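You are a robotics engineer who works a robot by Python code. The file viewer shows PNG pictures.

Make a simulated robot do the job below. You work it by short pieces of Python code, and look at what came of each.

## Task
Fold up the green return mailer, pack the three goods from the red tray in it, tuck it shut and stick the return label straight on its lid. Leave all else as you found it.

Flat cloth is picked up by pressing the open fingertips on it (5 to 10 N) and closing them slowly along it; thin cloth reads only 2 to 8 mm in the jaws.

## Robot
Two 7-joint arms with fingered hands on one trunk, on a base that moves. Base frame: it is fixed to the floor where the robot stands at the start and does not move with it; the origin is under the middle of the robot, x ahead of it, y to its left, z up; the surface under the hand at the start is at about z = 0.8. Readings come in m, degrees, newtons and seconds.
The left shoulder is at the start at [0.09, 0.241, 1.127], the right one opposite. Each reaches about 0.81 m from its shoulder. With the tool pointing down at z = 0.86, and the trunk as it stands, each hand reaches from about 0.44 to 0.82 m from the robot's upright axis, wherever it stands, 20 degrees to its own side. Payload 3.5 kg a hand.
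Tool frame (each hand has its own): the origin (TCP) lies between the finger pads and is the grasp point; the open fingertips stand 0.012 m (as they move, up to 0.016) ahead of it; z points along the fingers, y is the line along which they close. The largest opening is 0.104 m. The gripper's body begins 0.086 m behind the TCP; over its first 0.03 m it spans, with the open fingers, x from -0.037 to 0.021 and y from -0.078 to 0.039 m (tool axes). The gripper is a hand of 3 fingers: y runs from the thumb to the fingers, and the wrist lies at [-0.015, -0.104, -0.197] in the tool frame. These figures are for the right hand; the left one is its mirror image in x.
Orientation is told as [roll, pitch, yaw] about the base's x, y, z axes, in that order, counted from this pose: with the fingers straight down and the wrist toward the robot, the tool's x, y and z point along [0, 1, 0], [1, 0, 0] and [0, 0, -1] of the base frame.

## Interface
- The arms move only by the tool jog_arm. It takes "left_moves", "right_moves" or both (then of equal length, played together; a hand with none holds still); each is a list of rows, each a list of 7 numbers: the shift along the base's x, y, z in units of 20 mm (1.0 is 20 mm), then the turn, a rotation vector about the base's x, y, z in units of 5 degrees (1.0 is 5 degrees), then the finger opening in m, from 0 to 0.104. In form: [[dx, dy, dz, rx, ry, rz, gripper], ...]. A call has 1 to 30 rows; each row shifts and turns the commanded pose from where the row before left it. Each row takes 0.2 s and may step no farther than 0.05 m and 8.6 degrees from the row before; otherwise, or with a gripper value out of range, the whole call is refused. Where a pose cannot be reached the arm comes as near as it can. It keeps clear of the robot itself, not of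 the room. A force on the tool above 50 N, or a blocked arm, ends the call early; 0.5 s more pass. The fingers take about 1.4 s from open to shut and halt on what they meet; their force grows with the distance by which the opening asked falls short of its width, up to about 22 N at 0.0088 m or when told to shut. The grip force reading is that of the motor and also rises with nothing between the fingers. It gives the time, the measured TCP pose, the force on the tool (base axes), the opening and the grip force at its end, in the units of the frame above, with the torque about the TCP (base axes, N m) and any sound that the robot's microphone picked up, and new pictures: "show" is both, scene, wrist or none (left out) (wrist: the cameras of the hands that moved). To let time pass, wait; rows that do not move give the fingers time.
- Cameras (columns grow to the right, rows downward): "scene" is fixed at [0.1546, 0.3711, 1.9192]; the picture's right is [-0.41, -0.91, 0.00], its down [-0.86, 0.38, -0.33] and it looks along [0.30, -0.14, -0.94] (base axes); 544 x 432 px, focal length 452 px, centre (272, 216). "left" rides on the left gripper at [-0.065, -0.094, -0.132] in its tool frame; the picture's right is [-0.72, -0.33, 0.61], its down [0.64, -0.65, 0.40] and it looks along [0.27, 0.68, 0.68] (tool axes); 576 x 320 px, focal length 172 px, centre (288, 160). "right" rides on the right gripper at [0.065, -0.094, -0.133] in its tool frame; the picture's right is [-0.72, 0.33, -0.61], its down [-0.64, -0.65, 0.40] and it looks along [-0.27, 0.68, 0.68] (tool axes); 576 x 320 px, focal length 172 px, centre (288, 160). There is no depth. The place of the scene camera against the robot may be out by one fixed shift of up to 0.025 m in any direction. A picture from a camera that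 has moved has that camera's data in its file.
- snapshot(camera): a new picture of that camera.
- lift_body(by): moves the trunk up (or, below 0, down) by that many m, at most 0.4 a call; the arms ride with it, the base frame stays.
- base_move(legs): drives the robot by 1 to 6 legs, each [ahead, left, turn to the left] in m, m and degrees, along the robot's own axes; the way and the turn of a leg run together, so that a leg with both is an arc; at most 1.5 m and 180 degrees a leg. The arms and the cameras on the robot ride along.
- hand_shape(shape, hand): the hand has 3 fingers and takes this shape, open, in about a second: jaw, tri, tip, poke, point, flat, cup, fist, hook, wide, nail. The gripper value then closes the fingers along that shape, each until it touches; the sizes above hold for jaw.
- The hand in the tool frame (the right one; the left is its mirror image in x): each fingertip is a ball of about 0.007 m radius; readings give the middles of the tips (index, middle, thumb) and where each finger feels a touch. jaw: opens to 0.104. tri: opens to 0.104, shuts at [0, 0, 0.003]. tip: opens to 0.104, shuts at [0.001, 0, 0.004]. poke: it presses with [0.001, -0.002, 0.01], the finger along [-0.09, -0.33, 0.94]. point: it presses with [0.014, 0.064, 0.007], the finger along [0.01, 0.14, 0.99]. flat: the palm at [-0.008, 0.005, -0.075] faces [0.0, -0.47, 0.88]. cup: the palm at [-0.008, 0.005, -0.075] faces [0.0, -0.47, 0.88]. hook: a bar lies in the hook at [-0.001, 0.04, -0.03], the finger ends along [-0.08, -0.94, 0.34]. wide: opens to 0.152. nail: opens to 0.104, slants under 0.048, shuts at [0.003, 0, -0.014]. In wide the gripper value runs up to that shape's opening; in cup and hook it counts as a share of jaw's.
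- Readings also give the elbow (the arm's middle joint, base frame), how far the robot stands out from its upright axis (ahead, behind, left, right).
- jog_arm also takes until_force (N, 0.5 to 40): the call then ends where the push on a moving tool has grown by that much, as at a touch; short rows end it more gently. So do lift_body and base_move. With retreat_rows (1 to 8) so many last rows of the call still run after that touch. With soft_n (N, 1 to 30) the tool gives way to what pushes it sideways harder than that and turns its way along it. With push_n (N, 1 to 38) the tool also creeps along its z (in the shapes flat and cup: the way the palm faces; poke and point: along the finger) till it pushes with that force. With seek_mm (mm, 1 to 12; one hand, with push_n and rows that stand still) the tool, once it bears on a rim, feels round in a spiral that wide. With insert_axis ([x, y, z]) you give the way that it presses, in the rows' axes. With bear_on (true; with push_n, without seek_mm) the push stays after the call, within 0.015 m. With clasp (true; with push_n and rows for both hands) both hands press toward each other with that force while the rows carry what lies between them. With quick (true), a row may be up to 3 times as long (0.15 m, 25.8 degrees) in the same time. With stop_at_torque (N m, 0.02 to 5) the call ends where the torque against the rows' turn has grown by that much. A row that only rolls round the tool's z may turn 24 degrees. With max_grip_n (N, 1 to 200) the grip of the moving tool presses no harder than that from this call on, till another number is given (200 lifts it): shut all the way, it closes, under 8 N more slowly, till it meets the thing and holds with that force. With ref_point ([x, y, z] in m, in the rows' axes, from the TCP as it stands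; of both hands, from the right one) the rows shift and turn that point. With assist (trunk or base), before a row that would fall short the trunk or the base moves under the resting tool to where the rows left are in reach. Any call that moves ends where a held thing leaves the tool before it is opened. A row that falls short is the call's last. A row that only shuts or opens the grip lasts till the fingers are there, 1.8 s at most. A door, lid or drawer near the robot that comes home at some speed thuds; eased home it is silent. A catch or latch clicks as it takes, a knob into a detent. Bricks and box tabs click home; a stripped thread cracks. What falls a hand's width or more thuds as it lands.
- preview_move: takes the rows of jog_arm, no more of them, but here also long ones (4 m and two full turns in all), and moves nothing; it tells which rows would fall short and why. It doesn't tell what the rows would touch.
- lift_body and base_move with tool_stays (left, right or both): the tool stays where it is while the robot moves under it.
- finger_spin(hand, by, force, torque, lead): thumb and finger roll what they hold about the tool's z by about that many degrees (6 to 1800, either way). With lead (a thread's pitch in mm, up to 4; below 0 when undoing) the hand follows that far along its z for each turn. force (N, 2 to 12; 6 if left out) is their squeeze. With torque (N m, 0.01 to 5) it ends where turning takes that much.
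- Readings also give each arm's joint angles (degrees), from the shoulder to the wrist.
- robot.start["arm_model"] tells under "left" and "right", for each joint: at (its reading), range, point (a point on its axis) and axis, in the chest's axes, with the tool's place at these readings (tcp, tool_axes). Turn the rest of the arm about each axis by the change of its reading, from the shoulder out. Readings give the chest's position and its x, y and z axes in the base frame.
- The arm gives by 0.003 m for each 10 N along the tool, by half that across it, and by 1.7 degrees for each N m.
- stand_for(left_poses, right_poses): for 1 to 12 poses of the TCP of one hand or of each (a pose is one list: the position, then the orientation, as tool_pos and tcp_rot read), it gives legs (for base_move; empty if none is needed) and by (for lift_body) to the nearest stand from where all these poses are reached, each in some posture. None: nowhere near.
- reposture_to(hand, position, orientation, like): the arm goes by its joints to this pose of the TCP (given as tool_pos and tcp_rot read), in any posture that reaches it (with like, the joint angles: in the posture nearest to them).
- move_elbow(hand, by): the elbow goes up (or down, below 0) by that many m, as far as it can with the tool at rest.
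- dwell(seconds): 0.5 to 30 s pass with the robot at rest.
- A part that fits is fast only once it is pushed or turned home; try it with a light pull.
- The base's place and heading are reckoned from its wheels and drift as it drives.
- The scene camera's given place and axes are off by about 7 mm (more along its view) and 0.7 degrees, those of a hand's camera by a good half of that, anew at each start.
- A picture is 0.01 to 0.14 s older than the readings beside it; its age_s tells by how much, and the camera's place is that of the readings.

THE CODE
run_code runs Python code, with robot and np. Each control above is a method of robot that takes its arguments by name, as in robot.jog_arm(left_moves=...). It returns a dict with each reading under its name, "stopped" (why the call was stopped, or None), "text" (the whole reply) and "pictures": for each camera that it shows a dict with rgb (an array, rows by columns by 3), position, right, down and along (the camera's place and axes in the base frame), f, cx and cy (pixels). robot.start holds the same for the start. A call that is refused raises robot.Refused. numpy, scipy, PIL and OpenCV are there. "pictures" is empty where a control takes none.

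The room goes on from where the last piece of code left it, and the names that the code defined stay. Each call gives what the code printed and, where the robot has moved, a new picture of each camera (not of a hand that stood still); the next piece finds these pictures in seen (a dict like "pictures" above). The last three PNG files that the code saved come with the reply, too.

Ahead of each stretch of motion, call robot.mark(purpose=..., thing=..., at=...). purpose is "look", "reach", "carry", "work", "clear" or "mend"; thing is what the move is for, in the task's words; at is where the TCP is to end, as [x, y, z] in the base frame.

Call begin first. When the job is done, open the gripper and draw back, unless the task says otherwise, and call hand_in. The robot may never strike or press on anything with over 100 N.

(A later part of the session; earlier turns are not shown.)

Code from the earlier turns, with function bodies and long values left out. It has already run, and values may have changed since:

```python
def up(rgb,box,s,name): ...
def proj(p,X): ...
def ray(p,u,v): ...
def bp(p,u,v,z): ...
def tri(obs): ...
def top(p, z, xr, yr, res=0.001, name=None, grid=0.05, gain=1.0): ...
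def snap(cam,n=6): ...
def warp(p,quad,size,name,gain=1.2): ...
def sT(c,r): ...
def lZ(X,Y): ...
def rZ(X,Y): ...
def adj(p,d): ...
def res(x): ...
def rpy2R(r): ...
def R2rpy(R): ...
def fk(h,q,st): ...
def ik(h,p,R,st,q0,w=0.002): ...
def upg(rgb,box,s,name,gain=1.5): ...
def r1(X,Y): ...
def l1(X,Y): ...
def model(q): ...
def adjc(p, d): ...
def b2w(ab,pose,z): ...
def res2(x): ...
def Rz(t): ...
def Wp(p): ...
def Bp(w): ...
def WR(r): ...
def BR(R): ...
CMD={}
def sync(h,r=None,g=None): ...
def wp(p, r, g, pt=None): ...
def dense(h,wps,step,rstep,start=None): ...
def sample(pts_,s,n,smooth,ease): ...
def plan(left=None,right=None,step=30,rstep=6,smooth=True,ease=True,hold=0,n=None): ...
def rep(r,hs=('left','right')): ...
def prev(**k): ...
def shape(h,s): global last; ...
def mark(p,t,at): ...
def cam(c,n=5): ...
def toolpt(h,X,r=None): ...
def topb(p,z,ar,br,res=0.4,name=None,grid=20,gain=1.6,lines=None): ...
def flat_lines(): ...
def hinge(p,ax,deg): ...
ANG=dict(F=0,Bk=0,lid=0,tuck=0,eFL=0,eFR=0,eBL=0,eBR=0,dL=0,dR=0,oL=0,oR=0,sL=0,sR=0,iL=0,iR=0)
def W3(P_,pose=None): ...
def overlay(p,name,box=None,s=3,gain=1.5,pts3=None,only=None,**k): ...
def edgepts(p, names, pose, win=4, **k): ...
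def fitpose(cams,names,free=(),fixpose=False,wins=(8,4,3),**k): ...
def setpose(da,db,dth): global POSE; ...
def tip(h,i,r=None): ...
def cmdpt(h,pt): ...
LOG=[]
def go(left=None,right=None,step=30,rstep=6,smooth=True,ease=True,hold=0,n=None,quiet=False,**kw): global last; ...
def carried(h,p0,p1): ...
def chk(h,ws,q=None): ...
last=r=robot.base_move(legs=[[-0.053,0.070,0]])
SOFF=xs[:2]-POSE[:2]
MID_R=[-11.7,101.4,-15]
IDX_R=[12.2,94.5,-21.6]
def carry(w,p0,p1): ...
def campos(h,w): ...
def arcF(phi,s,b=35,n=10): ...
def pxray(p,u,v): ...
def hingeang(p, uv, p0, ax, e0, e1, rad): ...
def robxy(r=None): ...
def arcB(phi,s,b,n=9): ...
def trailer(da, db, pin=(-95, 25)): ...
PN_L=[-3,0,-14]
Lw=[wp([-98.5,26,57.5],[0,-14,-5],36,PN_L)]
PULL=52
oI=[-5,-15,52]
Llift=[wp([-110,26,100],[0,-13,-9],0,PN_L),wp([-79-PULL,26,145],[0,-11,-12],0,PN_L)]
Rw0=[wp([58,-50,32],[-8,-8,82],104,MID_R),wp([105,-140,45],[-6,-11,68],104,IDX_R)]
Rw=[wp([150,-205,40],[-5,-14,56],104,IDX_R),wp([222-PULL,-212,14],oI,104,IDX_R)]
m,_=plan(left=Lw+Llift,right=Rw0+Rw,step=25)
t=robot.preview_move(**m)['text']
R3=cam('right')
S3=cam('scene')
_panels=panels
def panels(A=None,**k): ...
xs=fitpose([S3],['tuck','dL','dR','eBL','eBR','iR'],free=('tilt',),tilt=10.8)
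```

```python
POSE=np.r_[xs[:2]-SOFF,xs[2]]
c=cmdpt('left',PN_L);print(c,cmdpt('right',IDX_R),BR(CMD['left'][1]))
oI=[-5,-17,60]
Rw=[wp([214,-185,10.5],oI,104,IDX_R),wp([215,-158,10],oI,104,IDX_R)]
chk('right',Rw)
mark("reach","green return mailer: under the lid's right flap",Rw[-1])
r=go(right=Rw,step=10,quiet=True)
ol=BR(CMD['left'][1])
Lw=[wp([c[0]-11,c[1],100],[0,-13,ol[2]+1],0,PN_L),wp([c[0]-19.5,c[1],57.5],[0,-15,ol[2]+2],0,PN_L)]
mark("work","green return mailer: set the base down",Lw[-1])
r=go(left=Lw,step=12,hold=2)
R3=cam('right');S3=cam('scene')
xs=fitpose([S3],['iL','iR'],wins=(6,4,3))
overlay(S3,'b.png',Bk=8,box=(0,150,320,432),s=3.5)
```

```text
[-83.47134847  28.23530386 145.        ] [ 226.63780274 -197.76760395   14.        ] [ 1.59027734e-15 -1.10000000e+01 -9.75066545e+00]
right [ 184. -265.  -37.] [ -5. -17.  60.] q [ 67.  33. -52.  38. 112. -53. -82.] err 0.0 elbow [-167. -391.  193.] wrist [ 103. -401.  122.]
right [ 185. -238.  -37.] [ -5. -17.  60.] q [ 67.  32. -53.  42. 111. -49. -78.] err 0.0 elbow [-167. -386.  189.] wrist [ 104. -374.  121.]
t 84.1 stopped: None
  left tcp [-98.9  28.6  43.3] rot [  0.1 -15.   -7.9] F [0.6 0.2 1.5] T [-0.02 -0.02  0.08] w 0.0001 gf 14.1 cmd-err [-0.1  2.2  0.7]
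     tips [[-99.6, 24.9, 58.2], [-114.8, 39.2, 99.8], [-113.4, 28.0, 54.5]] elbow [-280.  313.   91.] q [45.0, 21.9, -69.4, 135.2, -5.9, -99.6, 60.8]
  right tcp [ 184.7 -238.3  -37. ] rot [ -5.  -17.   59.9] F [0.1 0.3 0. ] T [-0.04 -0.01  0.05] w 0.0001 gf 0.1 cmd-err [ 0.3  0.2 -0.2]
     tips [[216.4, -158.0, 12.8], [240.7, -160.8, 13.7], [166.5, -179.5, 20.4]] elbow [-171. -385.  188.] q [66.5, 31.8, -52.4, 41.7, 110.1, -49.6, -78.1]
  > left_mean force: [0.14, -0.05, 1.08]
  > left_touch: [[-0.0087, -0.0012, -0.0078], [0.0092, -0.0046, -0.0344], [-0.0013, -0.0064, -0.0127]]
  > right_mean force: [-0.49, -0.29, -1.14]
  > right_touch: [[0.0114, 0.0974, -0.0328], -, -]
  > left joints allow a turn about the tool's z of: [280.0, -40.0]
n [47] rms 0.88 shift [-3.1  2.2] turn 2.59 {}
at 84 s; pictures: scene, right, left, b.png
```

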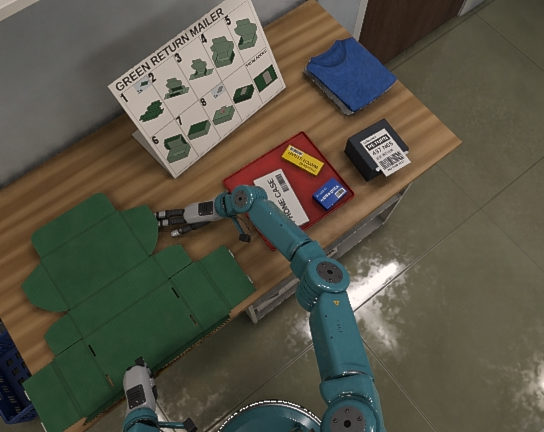

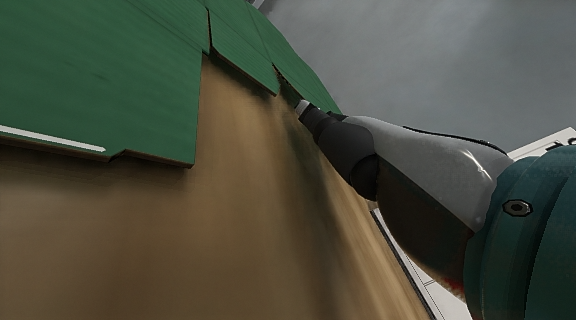

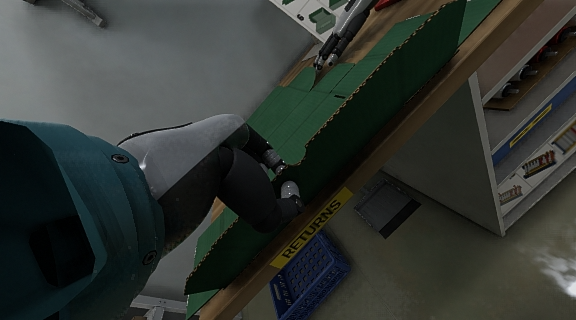

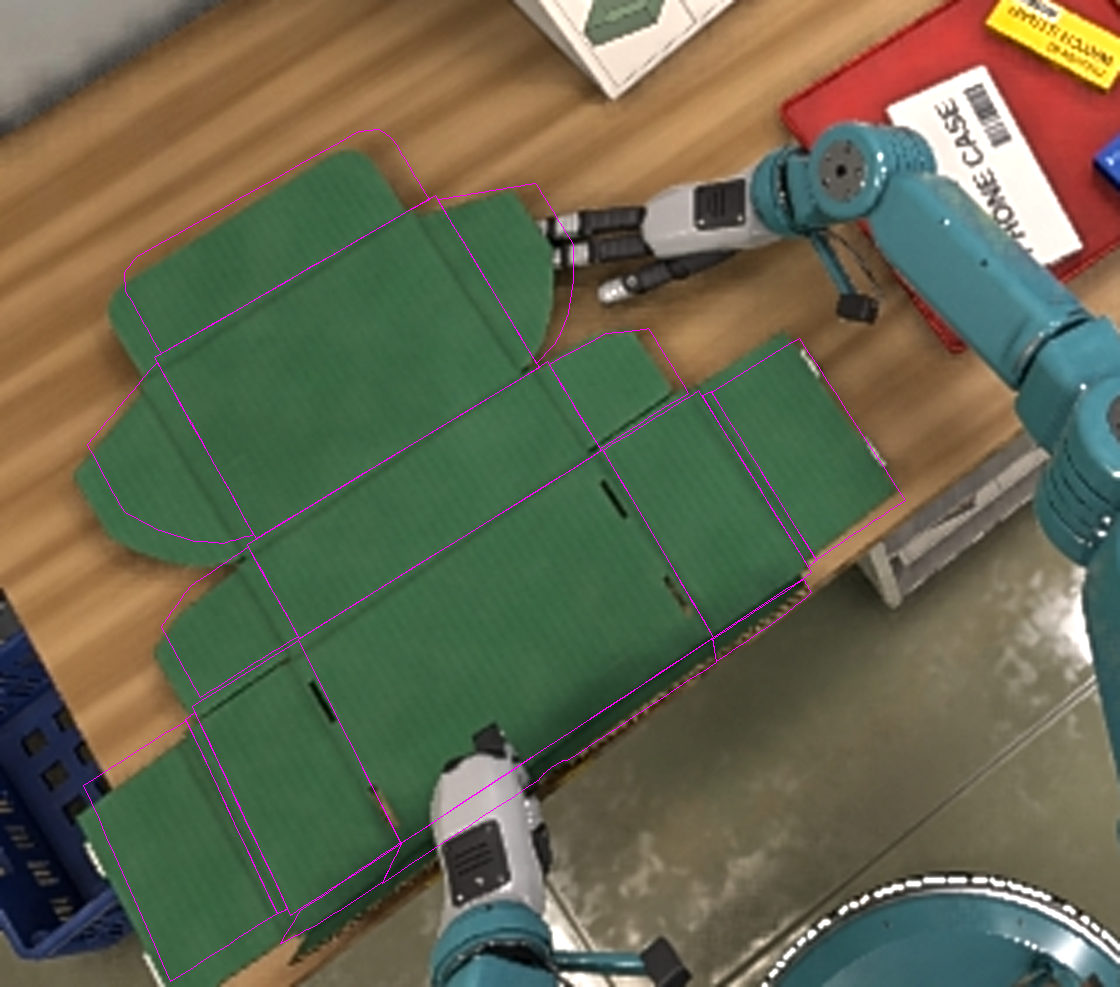

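```python
c=cmdpt('left',PN_L);ol=BR(CMD['left'][1])
r=go(left=[wp([c[0],c[1],c[2]+1],[0,-15,ol[2]-6],0,PN_L)],right=[wp([216,-146,9],oI,104,IDX_R)],step=4,rstep=2,hold=2)
R3=cam('right');S3=cam('scene')
_p2=_panels
def panels(A=None,**k):
    A=dict(A or ANG);A.update(k);out=_panels(A)
    T=hinge((376,0,0),(0,1,0),A.get('tilt',0))@hinge((-78,0,0),(0,-1,0),A.get('rear',0))@hinge((0,119,0),(-1,0,0),A.get('rollR',0))
    return {n:(T[:3,:3]@p.T).T+T[:3,3] for n,p in out.items()}
ANG.update(rear=0,rollR=0)
xs=fitpose([S3],['iL','iR','tuck','dL','dR','eBL','eBR'],free=('rear',),wins=(10,6,4,3),rear=4)
sv=POSE.copy();POSE=xs[:3].copy();print(tip('right',0),tip('right',1));overlay(S3,'b.png',rear=xs[3],box=(0,150,320,432),s=3.5);POSE=sv
```

```text
t 85.8 stopped: None
  left tcp [-98.6  29.2  44.8] rot [  0.1 -14.8 -13.7] F [0.5 0.  0.3] T [-0.01 -0.03  0.12] w 0.0001 gf 14.0 cmd-err [-0.2  1.1  0.2]
     tips [[-99.2, 24.6, 58.2], [-113.1, 41.4, 101.3], [-113.0, 30.1, 56.0]] elbow [-283.  331.   96.] q [45.7, 25.1, -68.1, 136.2, -1.2, -94.2, 57.9]
  right tcp [ 186.  -226.5  -38.4] rot [ -5.  -17.1  59.9] F [ 0.4  0.  -1.3] T [-0.04  0.02  0.  ] w 0.0001 gf 0.1 cmd-err [-0.   0.4  0.2]
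     tips [[215.9, -147.3, 8.6], [240.8, -150.1, 8.8], [167.7, -167.7, 19.1]] elbow [-166. -385.  188.] q [66.3, 31.1, -52.9, 42.8, 109.1, -48.4, -76.4]
  > left_mean force: [0.04, 0.04, 0.45]
  > left_touch: [[-0.0086, 0.0006, -0.0078], -, [-0.0002, -0.0064, -0.011]]
  > right_mean force: [0.26, -0.4, -0.6]
  > right_touch: [[0.0123, 0.0938, -0.0307], -, -]
  > left joints allow a turn about the tool's z of: [270.0, -50.0]
  > right joints allow a turn about the tool's z of: [20.0, -10.0]
n [122] rms 0.36 shift [-6.2  5.4] turn 4.30 {'rear': np.float64(3.6)}
[ 210.09504503 -168.92307226    8.59389282] [ 234.71941926 -173.56021984    8.7583799 ]
at 86 s; pictures: scene, right, left, b.png
```

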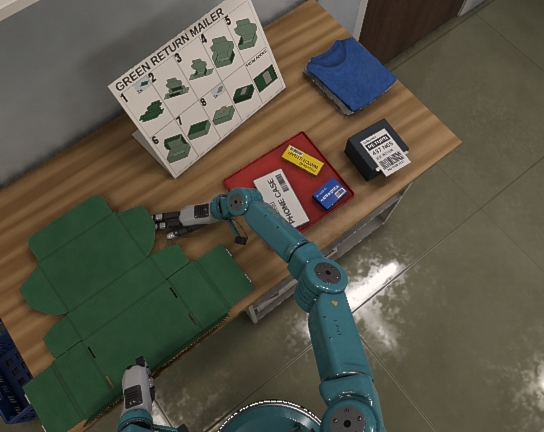

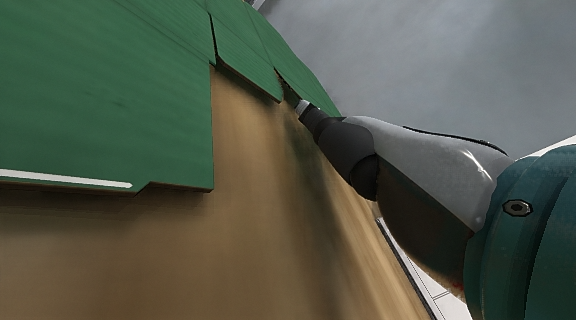

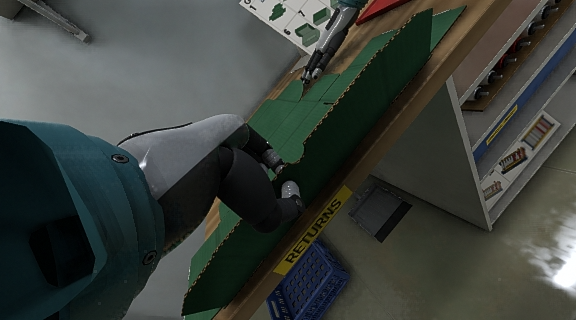

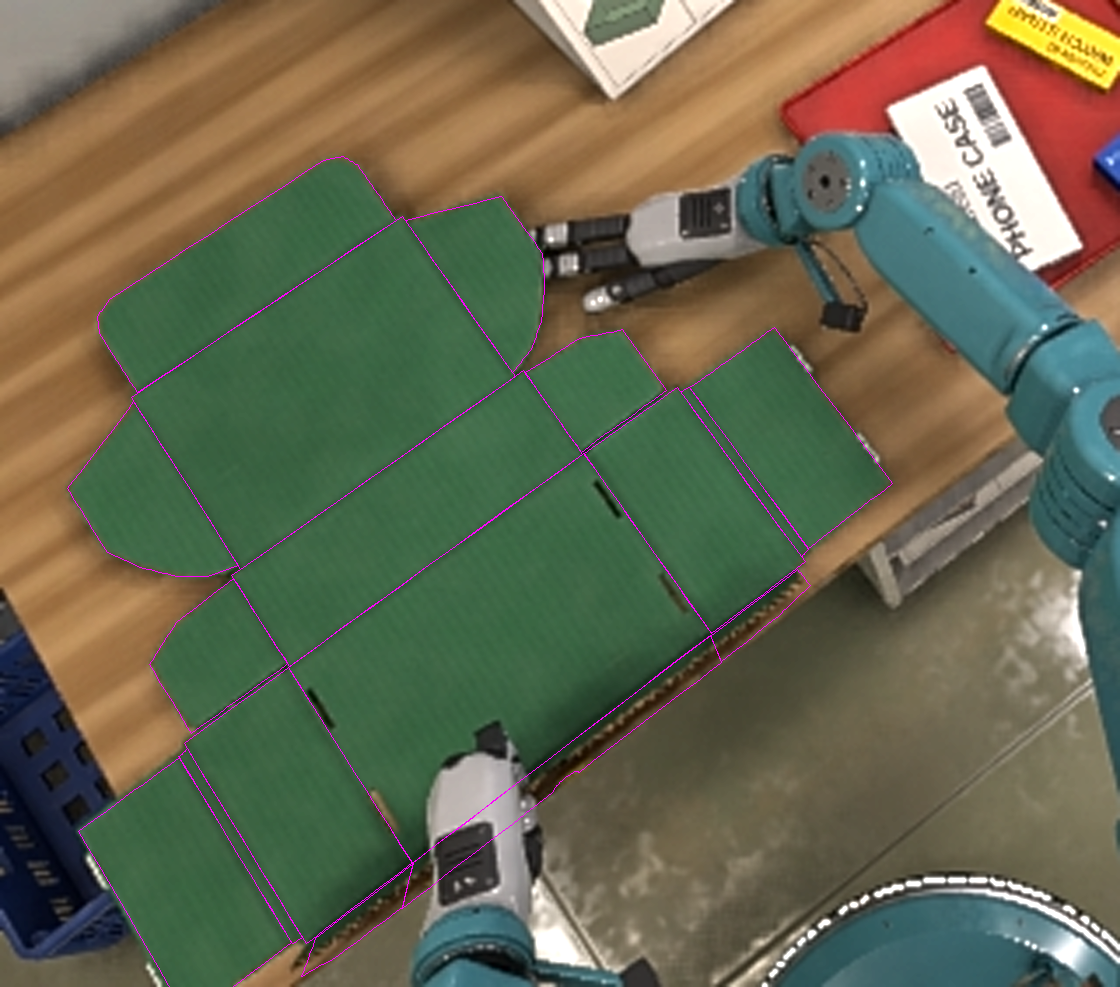

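```python
POSE=np.r_[xs[:2]-SOFF,xs[2]]
c=cmdpt('left',PN_L);ol=BR(CMD['left'][1]);print(c,ol,cmdpt('right',IDX_R),BR(CMD['right'][1]))
r=go(left=[wp([c[0]+1,c[1],c[2]-6],[0,-15,ol[2]+4],0,PN_L)],step=2,rstep=2,hold=2,quiet=None)
oI=[-4,-22,60]
mark("reach","green return mailer: under the lid's right flap",wp([220,-144,16],oI,104,IDX_R))
r=go(right=[wp([214,-163,12],[-4,-20,58],104,IDX_R),wp([220,-144,16],oI,104,IDX_R)],step=5,rstep=2,hold=2)
R3=cam('right');S3=cam('scene')
xs=fitpose([S3],['iL','iR','tuck','dL','dR','eBL','eBR'],free=('rear',),wins=(10,6,4,3),rear=6)
sv=POSE.copy();POSE=xs[:3].copy();print(tip('right',0),tip('right',1));overlay(S3,'b.png',rear=xs[3],box=(60,170,280,350),s=4);POSE=sv
```

```text
[-95.51965709  28.92020572  58.5       ] [ 1.59027734e-15 -1.50000000e+01 -1.80526974e+01] [ 209.48287817 -168.75153161    9.        ] [ -5.         -17.          55.69796802]
t 87.3 stopped: None
  left tcp [-91.9  29.4  42.1] rot [ -0.2 -15.  -13.9] F [-3.1  1.1  9.9] T [-0.03  0.03  0.07] w 0.0005 gf 14.4 cmd-err [ 1.7  1.6 -3.1]
     tips [[-92.5, 25.0, 56.7], [-106.5, 42.0, 98.5], [-107.2, 30.6, 55.0]] elbow [-250.  338.   93.] q [45.2, 23.3, -69.3, 135.4, -4.6, -97.5, 60.5]
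  > left_mean force: [-3.03, 0.67, 9.29]
  > left_touch: [[-0.0078, -0.0016, -0.0088], [0.0092, -0.008, -0.0348], [-0.0012, -0.0065, -0.012]]
  > right_mean force: [0.97, -0.24, -0.22]
  > right_touch: [-, [-0.0075, 0.1034, -0.0342], -]
  > left joints allow a turn about the tool's z of: [280.0, -50.0]
t 90.9 stopped: None
  left tcp [-91.1  30.2  42.7] rot [  0.  -15.2 -14. ] F [-0.3 -0.1  6.4] T [-0.1  -0.08  0.13] w 0.0 gf 14.1 cmd-err [ 0.8  0.8 -3.7]
     tips [[-91.7, 25.8, 57.2], [-105.9, 42.7, 99.1], [-106.7, 30.6, 54.6]] elbow [-252.  335.   96.] q [45.1, 23.3, -69.5, 135.2, -5.0, -97.2, 60.6]
  right tcp [ 186.6 -220.   -37.1] rot [ -4.  -21.8  59.6] F [ 0.5 -0.8 -0.6] T [ 0.01  0.04 -0.03] w 0.0001 gf 0.1 cmd-err [ 5.3 -0.  -1.5]
     tips [[215.1, -144.8, 16.8], [240.4, -147.1, 19.9], [166.7, -166.0, 24.3]] elbow [-143. -296.  218.] q [76.2, 15.4, -49.8, 7.1, 119.4, -60.1, -101.0]
  > left_mean force: [-0.58, -0.53, 6.5]
  > left_touch: [[-0.0077, -0.0016, -0.0083], -, [-0.0009, -0.0072, -0.015]]
  > right_mean force: [-0.18, -0.37, -0.48]
  > right_touch: [-, [-0.0097, 0.0914, -0.0455], -]
  > right joints allow a turn about the tool's z of: [0.0, 0.0]
n [120] rms 0.36 shift [4.7 2.8] turn 2.48 {'rear': np.float64(7.4)}
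[ 203.81078241 -156.59478153   16.79663241] [ 228.93597868 -159.98076599   19.9318552 ]
at 91 s; pictures: scene, right, left, b.png
```

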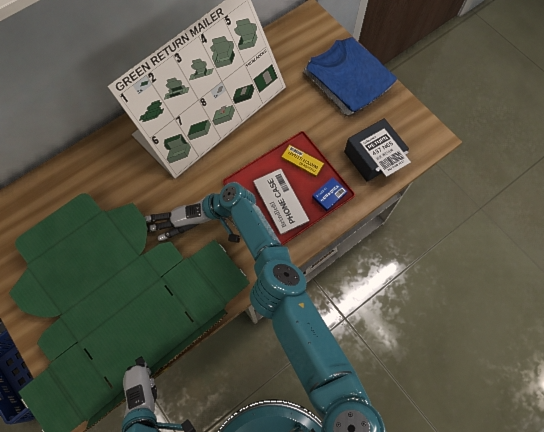

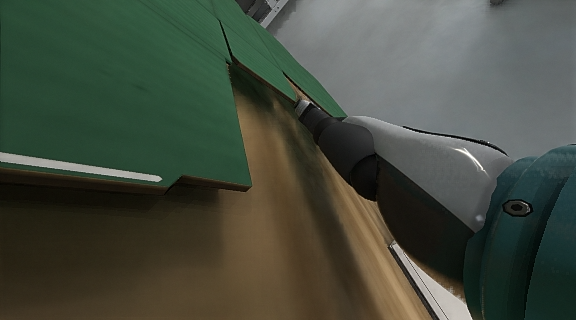

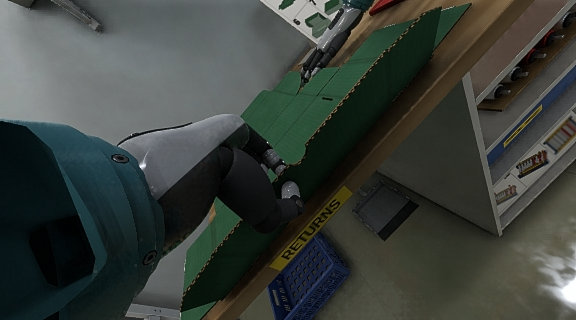

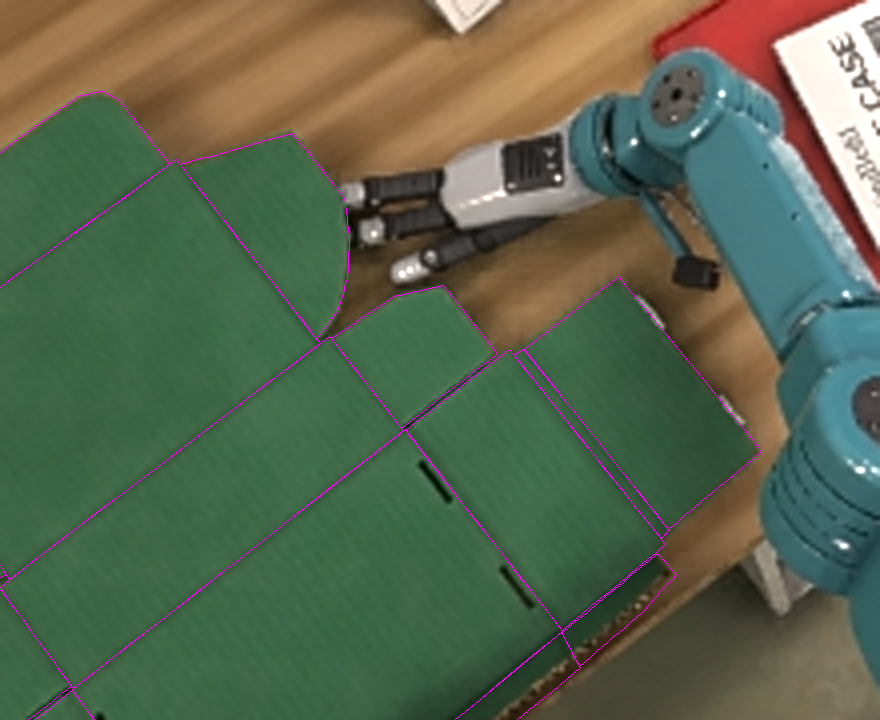

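```python
POSE=np.r_[xs[:2]-SOFF,xs[2]];sync('right')
c=cmdpt('left',PN_L);ol=BR(CMD['left'][1]);print(c,ol,robxy())
oL=[0,-6,-55]
w0=wp([c[0],c[1],c[2]+4],ol,30,PN_L)
Lw=[wp([c[0]+2,c[1]+2,98],[0,-12,-22],30,PN_L),wp([-48,38,102],[0,-8,-40],14,PN_L),wp([-14,45,60],oL,0,PN_L),wp([-12,45,30],oL,0,PN_L)]
chk('left',Lw)
mark("reach","green return mailer: hold the base down",wp([-12,45,9],oL,0,PN_L))
r=go(left=[w0],n=2,quiet=True)
r=go(left=Lw,step=22,quiet=True,max_grip_n=4);print(r['stopped'])
r=go(left=[wp([-12,45,0],oL,0,PN_L)],step=5,ease=False,until_force=10)
R3=cam('right');S3=cam('scene')
xs=fitpose([S3],['iL','iR','tuck','dL','dR','eBL','eBR'],free=('Bk',),wins=(10,6,4,3),Bk=14)
sv=POSE.copy();POSE=xs[:3].copy();print(tip('right',0),tip('right',1));overlay(S3,'b.png',Bk=xs[3],box=(0,170,280,432),s=3.5);POSE=sv
```

```text
[-98.84969166  29.29972382  52.5       ] [  0.         -15.         -16.53264729] (array([-514.,   24.]), np.float64(-2.7))
left [-93.  33.  84.] [  0. -12. -22.] q [  51.   23.  -62.  139.   10. -101.   55.] err 0.0 elbow [-218.  342.  114.] wrist [-220.  101.  255.]
left [-45.  39.  88.] [  0.  -8. -40.] q [ 56.  29. -53. 127.  35. -83.  34.] err 0.0 elbow [-205.  375.  143.] wrist [-135.  135.  269.]
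left [-11.  46.  46.] [ -0.  -6. -55.] q [ 55.  30. -51. 112.  50. -69.   8.] err 0.0 elbow [-210.  382.  143.] wrist [-70. 156. 231.]
left [-9. 46. 16.] [ -0.  -6. -55.] q [ 52.  30. -52. 109.  48. -65.   6.] err 0.0 elbow [-219.  381.  133.] wrist [-68. 156. 201.]
None
t 96.2 stopped: stopped in row 6 (left hand): the force on the tool changed by as much as was asked; the commanded pose now lies on the row's line, as far along as the tool got
  left tcp [-7.3 44.3 -2.1] rot [  0.   -6.1 -55.1] F [-0.1  1.6  3.8] T [ 0.03 -0.02 -0.02] w 0.0 gf 4.0 cmd-err [-1.4  1.3 -0.1]
     tips [[-10.4, 40.6, 12.2], [-4.9, 56.5, 52.5], [-14.2, 51.2, 12.9]] elbow [-217.  386.  136.] q [53.5, 31.8, -57.1, 107.2, 47.5, -60.0, 7.5]
  right tcp [ 171.1 -232.3  -39.2] rot [ -4.  -21.5  57.1] F [-0.  -0.8 -0.3] T [-0.09  0.1  -0.08] w 0.096 gf 0.1 cmd-err [0.1 0.8 2.1]
     tips [[204.2, -157.1, 18.3], [227.4, -161.3, 12.4], [153.7, -177.2, 22.1]] elbow [-156. -285.  222.] q [77.7, 13.6, -49.5, 2.4, 119.6, -61.1, -103.3]
  > right_touch: [[0.0125, 0.0951, -0.0365], -, -]
  > left joints allow a turn about the tool's z of: [180.0, -100.0]
  > stopped in row 6 (left hand): the force on the tool changed by as much as was asked; the commanded pose now lies on the row's line, as far along as the tool got
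n [116] rms 0.54 shift [2.4 1. ] turn 0.93 {'Bk': np.float64(7.3)}
[ 199.24354778 -161.39774073   18.2966458 ] [ 222.38374436 -165.97252359   12.4150929 ]
at 96 s; pictures: scene, right, left, b.png
```

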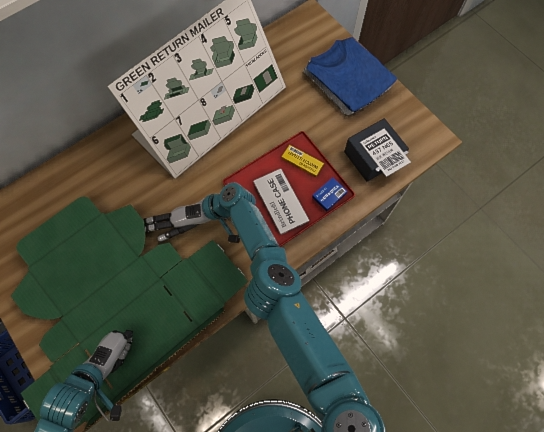

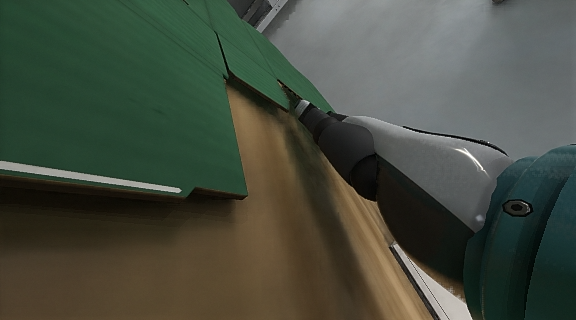

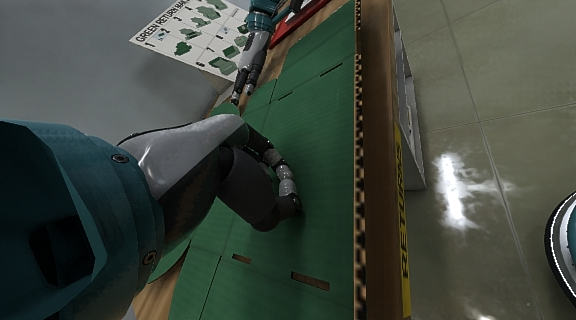

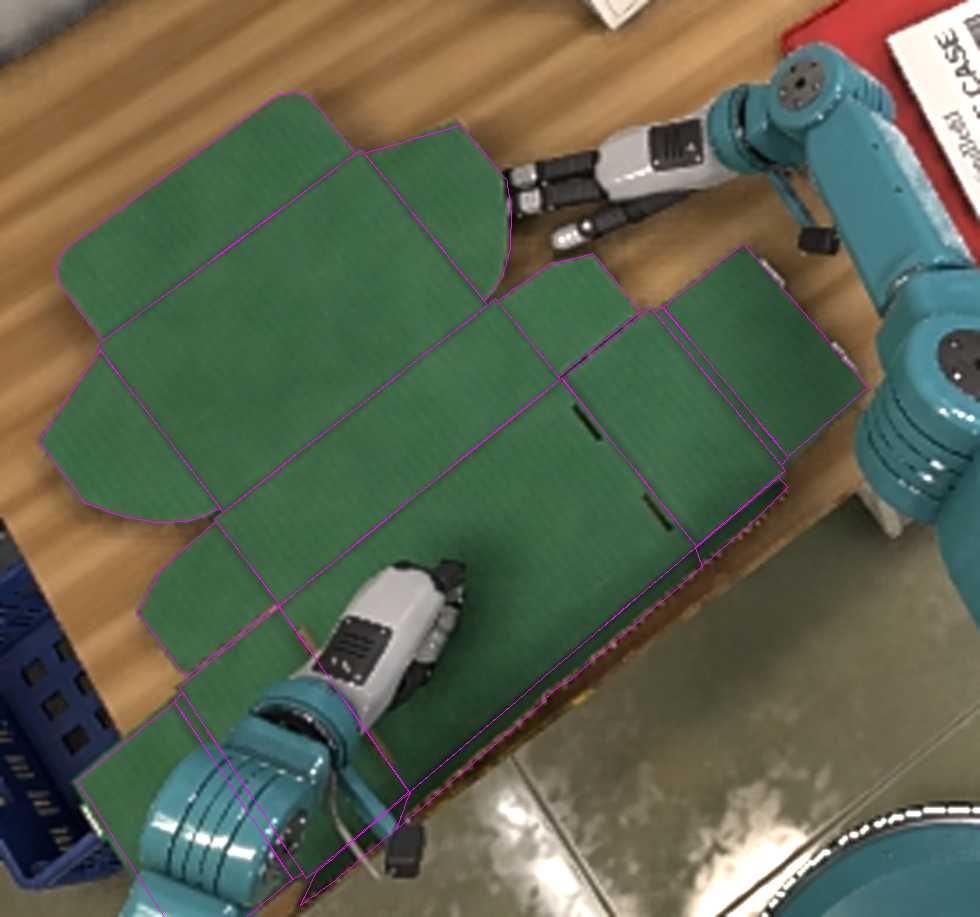

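```python
POSE=np.r_[xs[:2]-SOFF,xs[2]]
mark("work","green return mailer: fold up the back wall",wp(arcB(35,146,-148),[0,-15,64],104,IDX_R))
r=go(left=[list(CMD['left'])],hold=3,push_n=18,bear_on=True,quiet=None)
print(cmdpt('right',IDX_R),BR(CMD['right'][1]))
Bw=[wp([204,-150,20],[-4,-20,54],104,IDX_R),wp([208,-140,32],[-3,-19,55],104,IDX_R),wp(arcB(24,140,-140),[0,-18,58],104,IDX_R),wp(arcB(36,144,-143),[0,-17,64],104,IDX_R)]
chk('right',Bw)
m,_=plan(right=Bw,step=8);t=robot.preview_move(**m)['text'];print(t)
```

```text
t 97.2 stopped: None
  left tcp [-9.6 42.1 -5.3] rot [  0.1  -6.3 -56. ] F [-2.2  5.5 16.2] T [ 0.04  0.09 -0.02] w 0.0 gf 3.8 cmd-err [0. 0. 0.]
     tips [[-12.9, 38.7, 9.9], [-7.1, 54.4, 49.3], [-17.3, 49.9, 11.4]] elbow [-214.  389.  136.] q [53.1, 31.6, -57.1, 106.8, 47.1, -59.4, 7.2]
  > left_mean force: [-2.16, 3.46, 12.31]
  > left_still pressing with: 18
  > left_touch: [-, -, [-0.0009, -0.0075, -0.0101]]
  > right_mean force: [-0.07, -0.7, -1.49]
  > right_touch: [[0.0126, 0.0949, -0.0362], -, -]
  > left joints allow a turn about the tool's z of: [170.0, -100.0]
[ 197.44305858 -162.30020104   17.21053229] [ -4.         -21.8         56.15593785]
right [ 167. -224.  -32.] [ -4. -20.  54.] q [ 79.  12. -54.   2. 122. -60. -99.] err 3.8 elbow [-163. -276.  230.] wrist [  77. -363.  117.]
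right [ 172. -215.  -19.] [ -3. -19.  55.] q [ 81.  11. -57.   2. 122. -61. -97.] err 2.3 elbow [-160. -270.  238.] wrist [  86. -354.  134.]
right [ 176. -217.    1.] [  0. -18.  58.] q [ 81.  15. -60.  11. 120. -61. -89.] err 4.3 elbow [-164. -291.  239.] wrist [  95. -357.  157.]
right [ 174. -224.   31.] [  0. -17.  64.] q [ 85.  16. -61.  11. 118. -67. -90.] err 7.9 elbow [-160. -295.  256.] wrist [ 103. -365.  191.]
right hand would fall short: row 2, 5, 6, 7, 9 (row 2: joint 4 at its end (1 is at the shoulder); short by 0.007 m and 1.0 degrees; the last pose is in reach with the trunk moved by -0.15 m; with assist the robot looks for a place from which the rows are in reach)
right fingertips at the last pose, as now bent (base frame): [[0.625, 0.548, 0.88], [0.648, 0.554, 0.873], [0.59, 0.509, 0.891]]
at 97 s; pictures: scene
```

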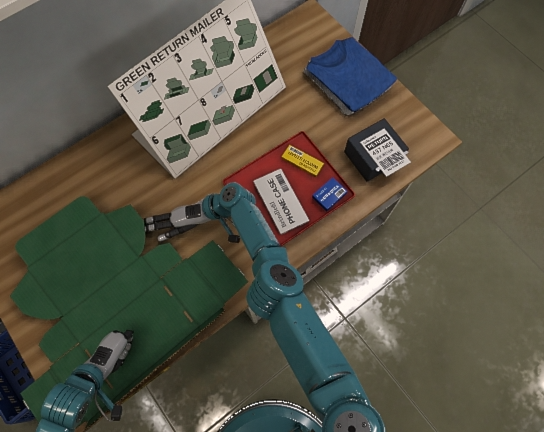

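```python
Bw=[wp([202,-151,21],[-1,-20,50],104,IDX_R),wp([206,-141,33],[2,-18,47],104,IDX_R),wp(arcB(25,139,-140),[3,-17,49],104,IDX_R),wp(arcB(38,143,-142),[3,-16,54],104,IDX_R),wp(arcB(52,148,-145),[3,-15,62],104,IDX_R)]
chk('right',Bw)
m,_=plan(right=Bw,step=9,rstep=3);t=robot.preview_move(**m)['text'];print(t)
if 'short' not in t:
    r=go(right=Bw,step=9,rstep=3,hold=3)
    L3=cam('left');S3=cam('scene')
    xs=fitpose([S3],['iL','iR'],wins=(6,4,3))
    overlay(S3,'b.png',Bk=38,box=(0,170,280,432),s=3.5)
```

```text
right [ 159. -222.  -31.] [ -1. -20.  50.] q [ 79.  12. -57.   2. 125. -61. -95.] err 8.2 elbow [-164. -276.  228.] wrist [  76. -365.  116.]
right [ 158. -210.  -17.] [  2. -18.  47.] q [ 81.  11. -67.   2. 130. -62. -88.] err 11.8 elbow [-160. -268.  235.] wrist [  87. -354.  135.]
right [ 161. -211.    4.] [  3. -17.  49.] q [ 84.  11. -72.   2. 133. -64. -85.] err 9.1 elbow [-157. -268.  246.] wrist [  94. -355.  159.]
right [ 155. -217.   36.] [  3. -16.  54.] q [ 87.  12. -77.   2. 134. -71. -85.] err 8.4 elbow [-154. -272.  262.] wrist [ 102. -364.  194.]
right [ 146. -226.   67.] [  3. -15.  62.] q [ 91.  13. -80.   2. 135. -78. -87.] err 4.5 elbow [-151. -278.  279.] wrist [ 106. -375.  229.]
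right hand would fall short: row 1, 2, 3, 4, 10, 12 (row 1: joint 4 at its end (1 is at the shoulder); short by 0.004 m and 1.0 degrees; another posture of the arm reaches the last pose; with assist the robot looks for a place from which the rows are in reach)
right fingertips at the last pose, as now bent (base frame): [[0.603, 0.539, 0.913], [0.626, 0.544, 0.905], [0.568, 0.501, 0.927]]
at 97 s; pictures: scene
```

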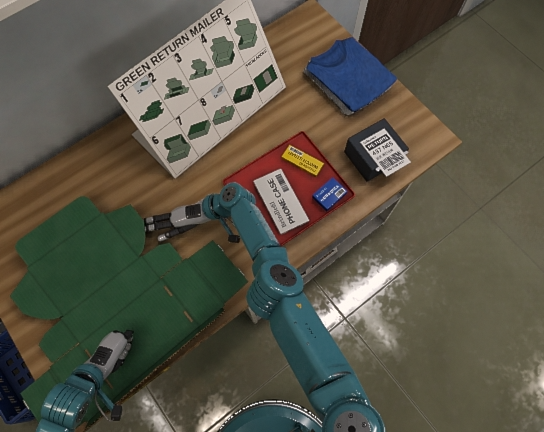

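```python
Bw=[wp([201,-152,22],[-6,-19,53],104,IDX_R),wp([205,-142,35],[-8,-17,52],104,IDX_R),wp(arcB(26,139,-140),[-8,-16,54],104,IDX_R),wp(arcB(39,143,-142),[-7,-15,58],104,IDX_R),wp(arcB(54,148,-145),[-5,-15,64],104,IDX_R)]
chk('right',Bw)
THF_R=[46.5,52.3,-44.6]
print([np.round(Bp(w[0]+w[1]@np.array(THF_R)/1000)).tolist() for w in Bw])
m,_=plan(right=Bw,step=9,rstep=3);t=robot.preview_move(**m)['text'];print(t)
if 'short' not in t:
    r=go(right=Bw,step=9,rstep=3,hold=3)
    L3=cam('left');S3=cam('scene')
    xs=fitpose([S3],['iL','iR'],wins=(6,4,3))
    overlay(S3,'b.png',Bk=38,box=(0,170,280,432),s=3.5)
```

```text
right [ 163. -227.  -28.] [ -6. -19.  53.] q [ 80.  12. -59.   2. 125. -61. -99.] err 10.5 elbow [-163. -276.  231.] wrist [  79. -366.  123.]
right [ 165. -218.  -11.] [ -8. -17.  52.] q [ 82.  11. -70.   2. 131. -61. -94.] err 17.6 elbow [-159. -267.  239.] wrist [  90. -354.  145.]
right [ 169. -218.   10.] [ -8. -16.  54.] q [ 85.  11. -78.   2. 136. -63. -93.] err 16.2 elbow [-156. -266.  249.] wrist [  98. -352.  170.]
right [ 162. -223.   41.] [ -7. -15.  58.] q [ 89.  12. -83.   2. 139. -69. -91.] err 16.0 elbow [-153. -270.  265.] wrist [ 105. -362.  205.]
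right [ 147. -228.   72.] [ -5. -15.  64.] q [ 92.  13. -86.   2. 141. -78. -92.] err 14.0 elbow [-151. -278.  280.] wrist [ 107. -376.  235.]
[[144.0, -167.0, 26.0], [148.0, -155.0, 40.0], [150.0, -155.0, 61.0], [139.0, -161.0, 92.0], [120.0, -170.0, 125.0]]
right hand would fall short: row 1, 2, 3, 4 (row 1: joint 4 at its end (1 is at the shoulder); short by 0.004 m and 1.0 degrees; another posture of the arm reaches the last pose; with assist the robot looks for a place from which the rows are in reach)
right fingertips at the last pose, as now bent (base frame): [[0.599, 0.538, 0.917], [0.623, 0.543, 0.912], [0.562, 0.5, 0.927]]
at 97 s; pictures: scene
```

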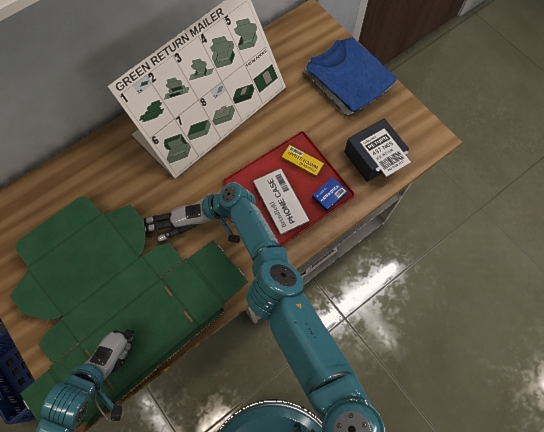

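```python
q0=np.array(last['right_joint angles'])
for q4 in(2,6,10,14,18,25,35,45):
    q=q0.copy();q[3]=q4;pp=fk('right',q,last)[2];print(q4,round(np.linalg.norm(pp[5]-pp[1])*1000,1),end=' | ')
print()
w=wp([205,-141,34],[-4,-18,52],104,IDX_R)
q1,e=ik('right',w[0],w[1],last,np.array([70,28,-52,40,112,-52,-80.]));print(np.round(q1,1),e)
for t in np.linspace(0,1,9):
    p,R,_=fk('right',q0+(q1-q0)*t,last);print(np.round(Bp(p+R@np.array(IDX_R)/1000),1),np.round(BR(R),1))
```

```text
2 580.8 | 6 582.1 | 10 582.7 | 14 582.6 | 18 581.8 | 25 578.6 | 35 570.4 | 45 557.8 | 
[ 69.6  28.  -56.5  44.9 106.9 -45.8 -68.7] 0.0001186282690924495
[ 197.3 -162.4   15.9] [ -4.1 -21.5  56.1]
[ 202.2 -163.2   17.1] [ -4.  -20.6  55.5]
[ 206.1 -163.1   18.6] [ -4.  -19.8  54.9]
[ 209.  -162.1   20.4] [ -4.  -19.1  54.4]
[ 210.8 -160.    22.5] [ -4.1 -18.6  53.8]
[ 211.3 -156.9   24.9] [ -4.1 -18.2  53.3]
[ 210.6 -152.6   27.6] [ -4.1 -18.   52.8]
[ 208.5 -147.4   30.7] [ -4.1 -17.9  52.4]
[ 205. -141.   34.] [ -4. -18.  52.]
at 97 s; pictures: none, as the robot has not moved
```

```python
last=r=robot.reposture_to(hand='right',position=[float(v) for v in w[0]],orientation=[float(v) for v in R2rpy(w[1])],like=[float(v) for v in q1]);LOG.append(r)
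CMD['right']=list(w);rep(r)
Bw=[wp(arcB(26,139,-140),[-3,-17,55],104,IDX_R),wp(arcB(39,143,-142),[-1,-16,60],104,IDX_R),wp(arcB(54,148,-145),[0,-15,66],104,IDX_R)]
chk('right',Bw)
m,_=plan(right=Bw,step=10,rstep=3);t=robot.preview_move(**m)['text'];print(t)
if 'short' not in t and r['right_joint angles'][3]>25 and 'right_touch' in r['text']:
    r=go(right=Bw,step=10,rstep=3,hold=3)
S3=cam('scene')
xs=fitpose([S3],['iL','iR'],wins=(6,4,3))
overlay(S3,'b.png',Bk=38,box=(0,170,280,432),s=3.5)
```

```text
t 99.0 stopped: None
  left tcp [-8.  42.4 -4.2] rot [  0.1  -6.7 -56. ] F [ 0.6  2.9 17.5] T [0.03 0.1  0.  ] w 0.0 gf 3.4 cmd-err [-1.5 -0.2 -1.1]
     tips [[-11.4, 39.1, 11.0], [-5.8, 55.0, 50.3], [-14.9, 48.7, 11.3]] elbow [-214.  391.  137.] q [53.1, 31.6, -57.1, 106.7, 47.1, -59.1, 7.1]
  right tcp [ 164.5 -215.5  -14.5] rot [ -3.9 -17.8  51.8] F [ 1.8 -2.6 -1.9] T [ 0.07  0.07 -0.1 ] w 0.096 gf 0.1 cmd-err [-0.1  0.3 -0.4]
     tips [[206.6, -143.7, 34.2], [229.1, -147.6, 31.2], [154.7, -156.1, 44.3]] elbow [-206. -354.  190.] q [68.6, 28.0, -53.8, 46.3, 103.4, -46.6, -66.7]
  > left_still pressing with: 18
  > left_touch: [-, -, [-0.0015, -0.0066, -0.0122]]
  > right_touch: [[0.013, 0.0906, -0.0378], -, -]
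right [ 169. -217.    7.] [ -3. -17.  55.] q [ 73.  26. -53.  39. 105. -54. -71.] err 0.0 elbow [-194. -343.  208.] wrist [  83. -349.  166.]
right [ 163. -222.   38.] [ -1. -16.  60.] q [ 79.  24. -53.  33. 107. -64. -74.] err 0.0 elbow [-181. -336.  232.] wrist [  96. -362.  199.]
right [ 149. -228.   71.] [  0. -15.  66.] q [ 83.  25. -54.  32. 107. -72. -76.] err 0.0 elbow [-177. -341.  251.] wrist [ 101. -373.  235.]
every row is in reach
right fingertips at the last pose, as now bent (base frame): [[0.598, 0.538, 0.922], [0.621, 0.544, 0.912], [0.565, 0.498, 0.931]]
t 102.9 stopped: None
  left tcp [-8.2 42.3 -4.2] rot [  0.1  -6.7 -56. ] F [ 1.7  2.1 16.9] T [ 0.01  0.16 -0.04] w 0.0 gf 4.2 cmd-err [-1.4 -0.2 -1.1]
     tips [[-11.5, 39.0, 11.0], [-5.9, 54.9, 50.3], [-15.0, 48.6, 11.3]] elbow [-214.  391.  137.] q [53.1, 31.6, -57.1, 106.7, 47.1, -59.1, 7.1]
  right tcp [ 147.5 -228.1   70.3] rot [ -0.2 -15.2  66.1] F [-0.7  0.1  0.1] T [0.03 0.   0.02] w 0.0001 gf 0.1 cmd-err [ 1.  -0.1  0.8]
     tips [[172.5, -143.0, 120.4], [196.7, -145.6, 112.0], [126.8, -172.4, 129.9]] elbow [-176. -338.  250.] q [82.2, 24.7, -51.9, 32.1, 106.0, -72.8, -76.2]
  > left_mean force: [0.85, 2.32, 17.05]
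  > left_still pressing with: 18
  > left_touch: [-, -, [-0.0016, -0.0061, -0.0119]]
  > right_mean force: [0.12, 0.03, 0.2]
  > right joints allow a turn about the tool's z of: [160.0, 0.0]
n [39] rms 0.44 shift [ 3.4 -1.5] turn 1.60 {}
at 103 s; pictures: scene, right, b.png
```

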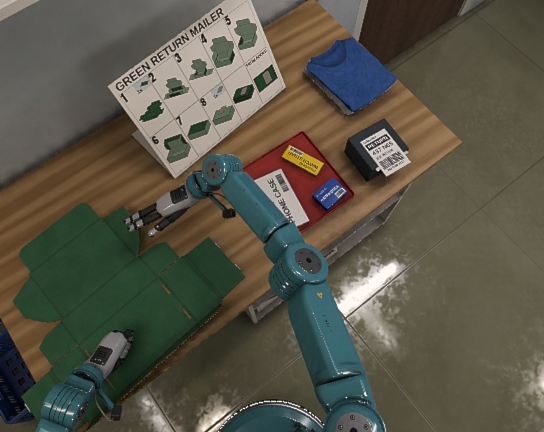

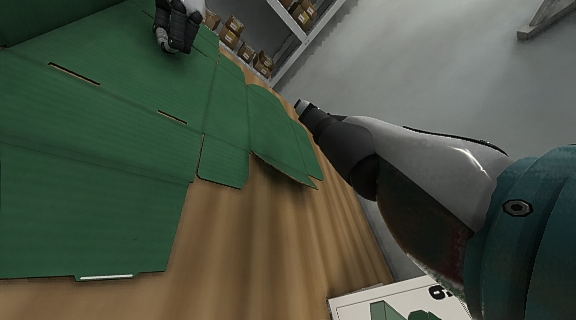

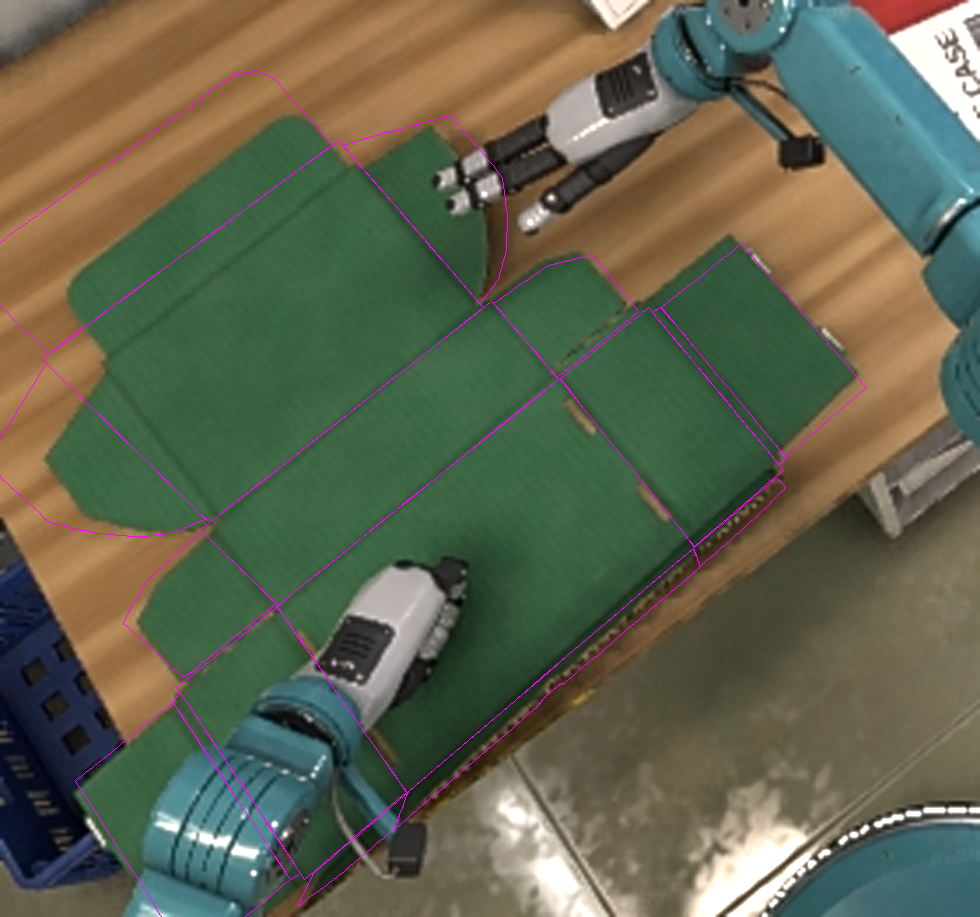

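```python
R3=cam('right');L3=cam('left')
POSE=np.r_[xs[:2]-SOFF,xs[2]]
xs=fitpose([S3],['iL','iR','tuck','dL','eBL','eBR'],free=('Bk',),wins=(6,4,3),Bk=2)
POSE=np.r_[xs[:2]-SOFF,xs[2]]
x=fitpose([R3],['iR','dR','eBR','tuck'],free=('Bk','dR'),Bk=2,dR=25,wins=(8,5,3))
print(robxy(),tip('left',2))
sv=POSE.copy();POSE=x[:3].copy();overlay(R3,'a.png',Bk=x[3],dR=x[4],box=(120,40,380,240),s=5);POSE=sv
```

```text
n [105] rms 0.47 shift [-2.2  0.5] turn 0.38 {'Bk': np.float64(-0.2)}
n [56] rms 0.40 shift [-1.7  0.8] turn 0.39 {'Bk': np.float64(0.0), 'dR': np.float64(28.6)}
(array([-518.,   47.]), np.float64(-5.5)) [-16.20911523  48.08620715  11.34362129]
at 103 s; pictures: a.png
```

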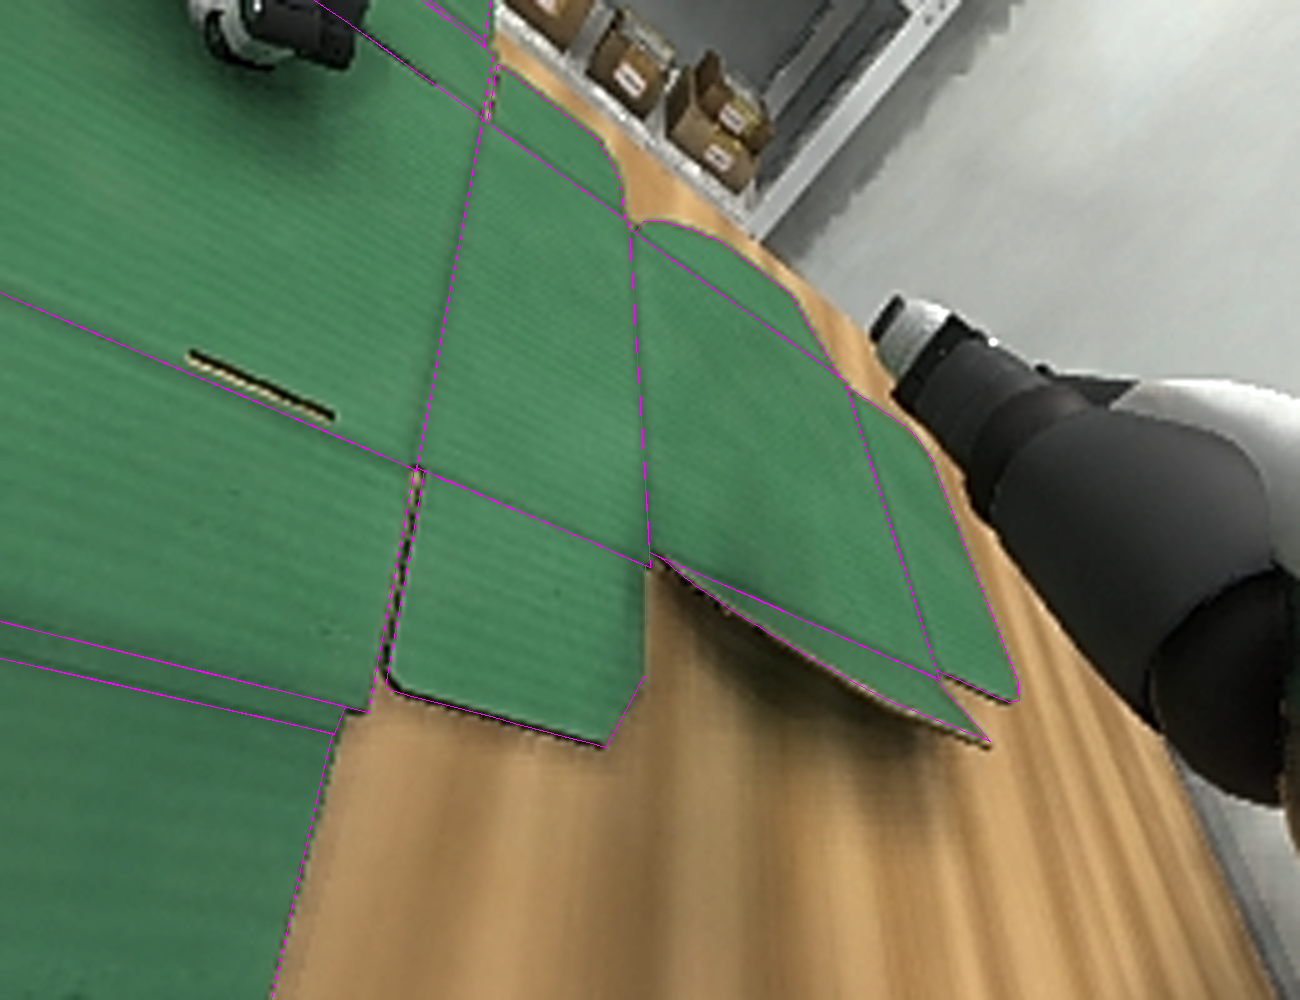

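```python
ANG['dR']=28.6
def TJ(g): return [0,-(g/2+7.5),3]
Rw=[wp([215,-190,60],[-40,-18,82],74,TJ(74)),wp([226,-184,21],[-52,-16,88],70,TJ(70))]
Rw2=[wp([226,-175,20],[-52,-16,88],70,TJ(70)),wp([226,-163,33],[-52,-12,89],58,TJ(58)),wp([224,-149,42],[-52,-7,90],42,TJ(42)),wp([222,-136,45],[-52,-2,90],16,TJ(16))]
chk('right',Rw+Rw2,np.array([70,28,-52,40,112,-52,-80.]))
m,_=plan(right=Rw+Rw2,step=20,rstep=7);t=robot.preview_move(**m)['text'];print(t)
print([np.round(campos('right',w)).tolist() for w in Rw+Rw2])
```

```text
right [ 219. -149.   76.] [-40. -18.  82.] q [  75.   20.  -51.   45.  106.  -44. -104.] err 0.0 elbow [-194. -309.  211.] wrist [  84. -280.  197.]
right [ 225. -144.   34.] [-52. -16.  88.] q [  68.   15.  -43.   39.  111.  -41. -130.] err 0.0 elbow [-201. -287.  181.] wrist [  74. -276.  134.]
right [ 225. -135.   33.] [-52. -16.  88.] q [  68.   14.  -43.   39.  111.  -40. -129.] err 0.0 elbow [-201. -284.  179.] wrist [  74. -267.  133.]
right [ 224. -128.   42.] [-52. -12.  89.] q [  69.   16.  -48.   43.  106.  -39. -123.] err 0.0 elbow [-200. -290.  186.] wrist [  76. -255.  151.]
right [ 222. -121.   47.] [-52.  -7.  90.] q [  71.   17.  -53.   48.  101.  -37. -116.] err 0.0 elbow [-198. -295.  193.] wrist [  75. -241.  167.]
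right [ 220. -121.   47.] [-52.  -2.  90.] q [  73.   18.  -58.   51.   95.  -36. -109.] err 0.0 elbow [-196. -300.  199.] wrist [  73. -230.  177.]
every row is in reach
right fingertips at the last pose, as now bent (base frame): [[0.581, 0.668, 0.857], [0.601, 0.68, 0.868], [0.562, 0.618, 0.845]]
[[70.0, -237.0, 104.0], [77.0, -237.0, 38.0], [77.0, -228.0, 37.0], [78.0, -223.0, 53.0], [77.0, -218.0, 66.0], [75.0, -216.0, 75.0]]
at 103 s; pictures: scene
```

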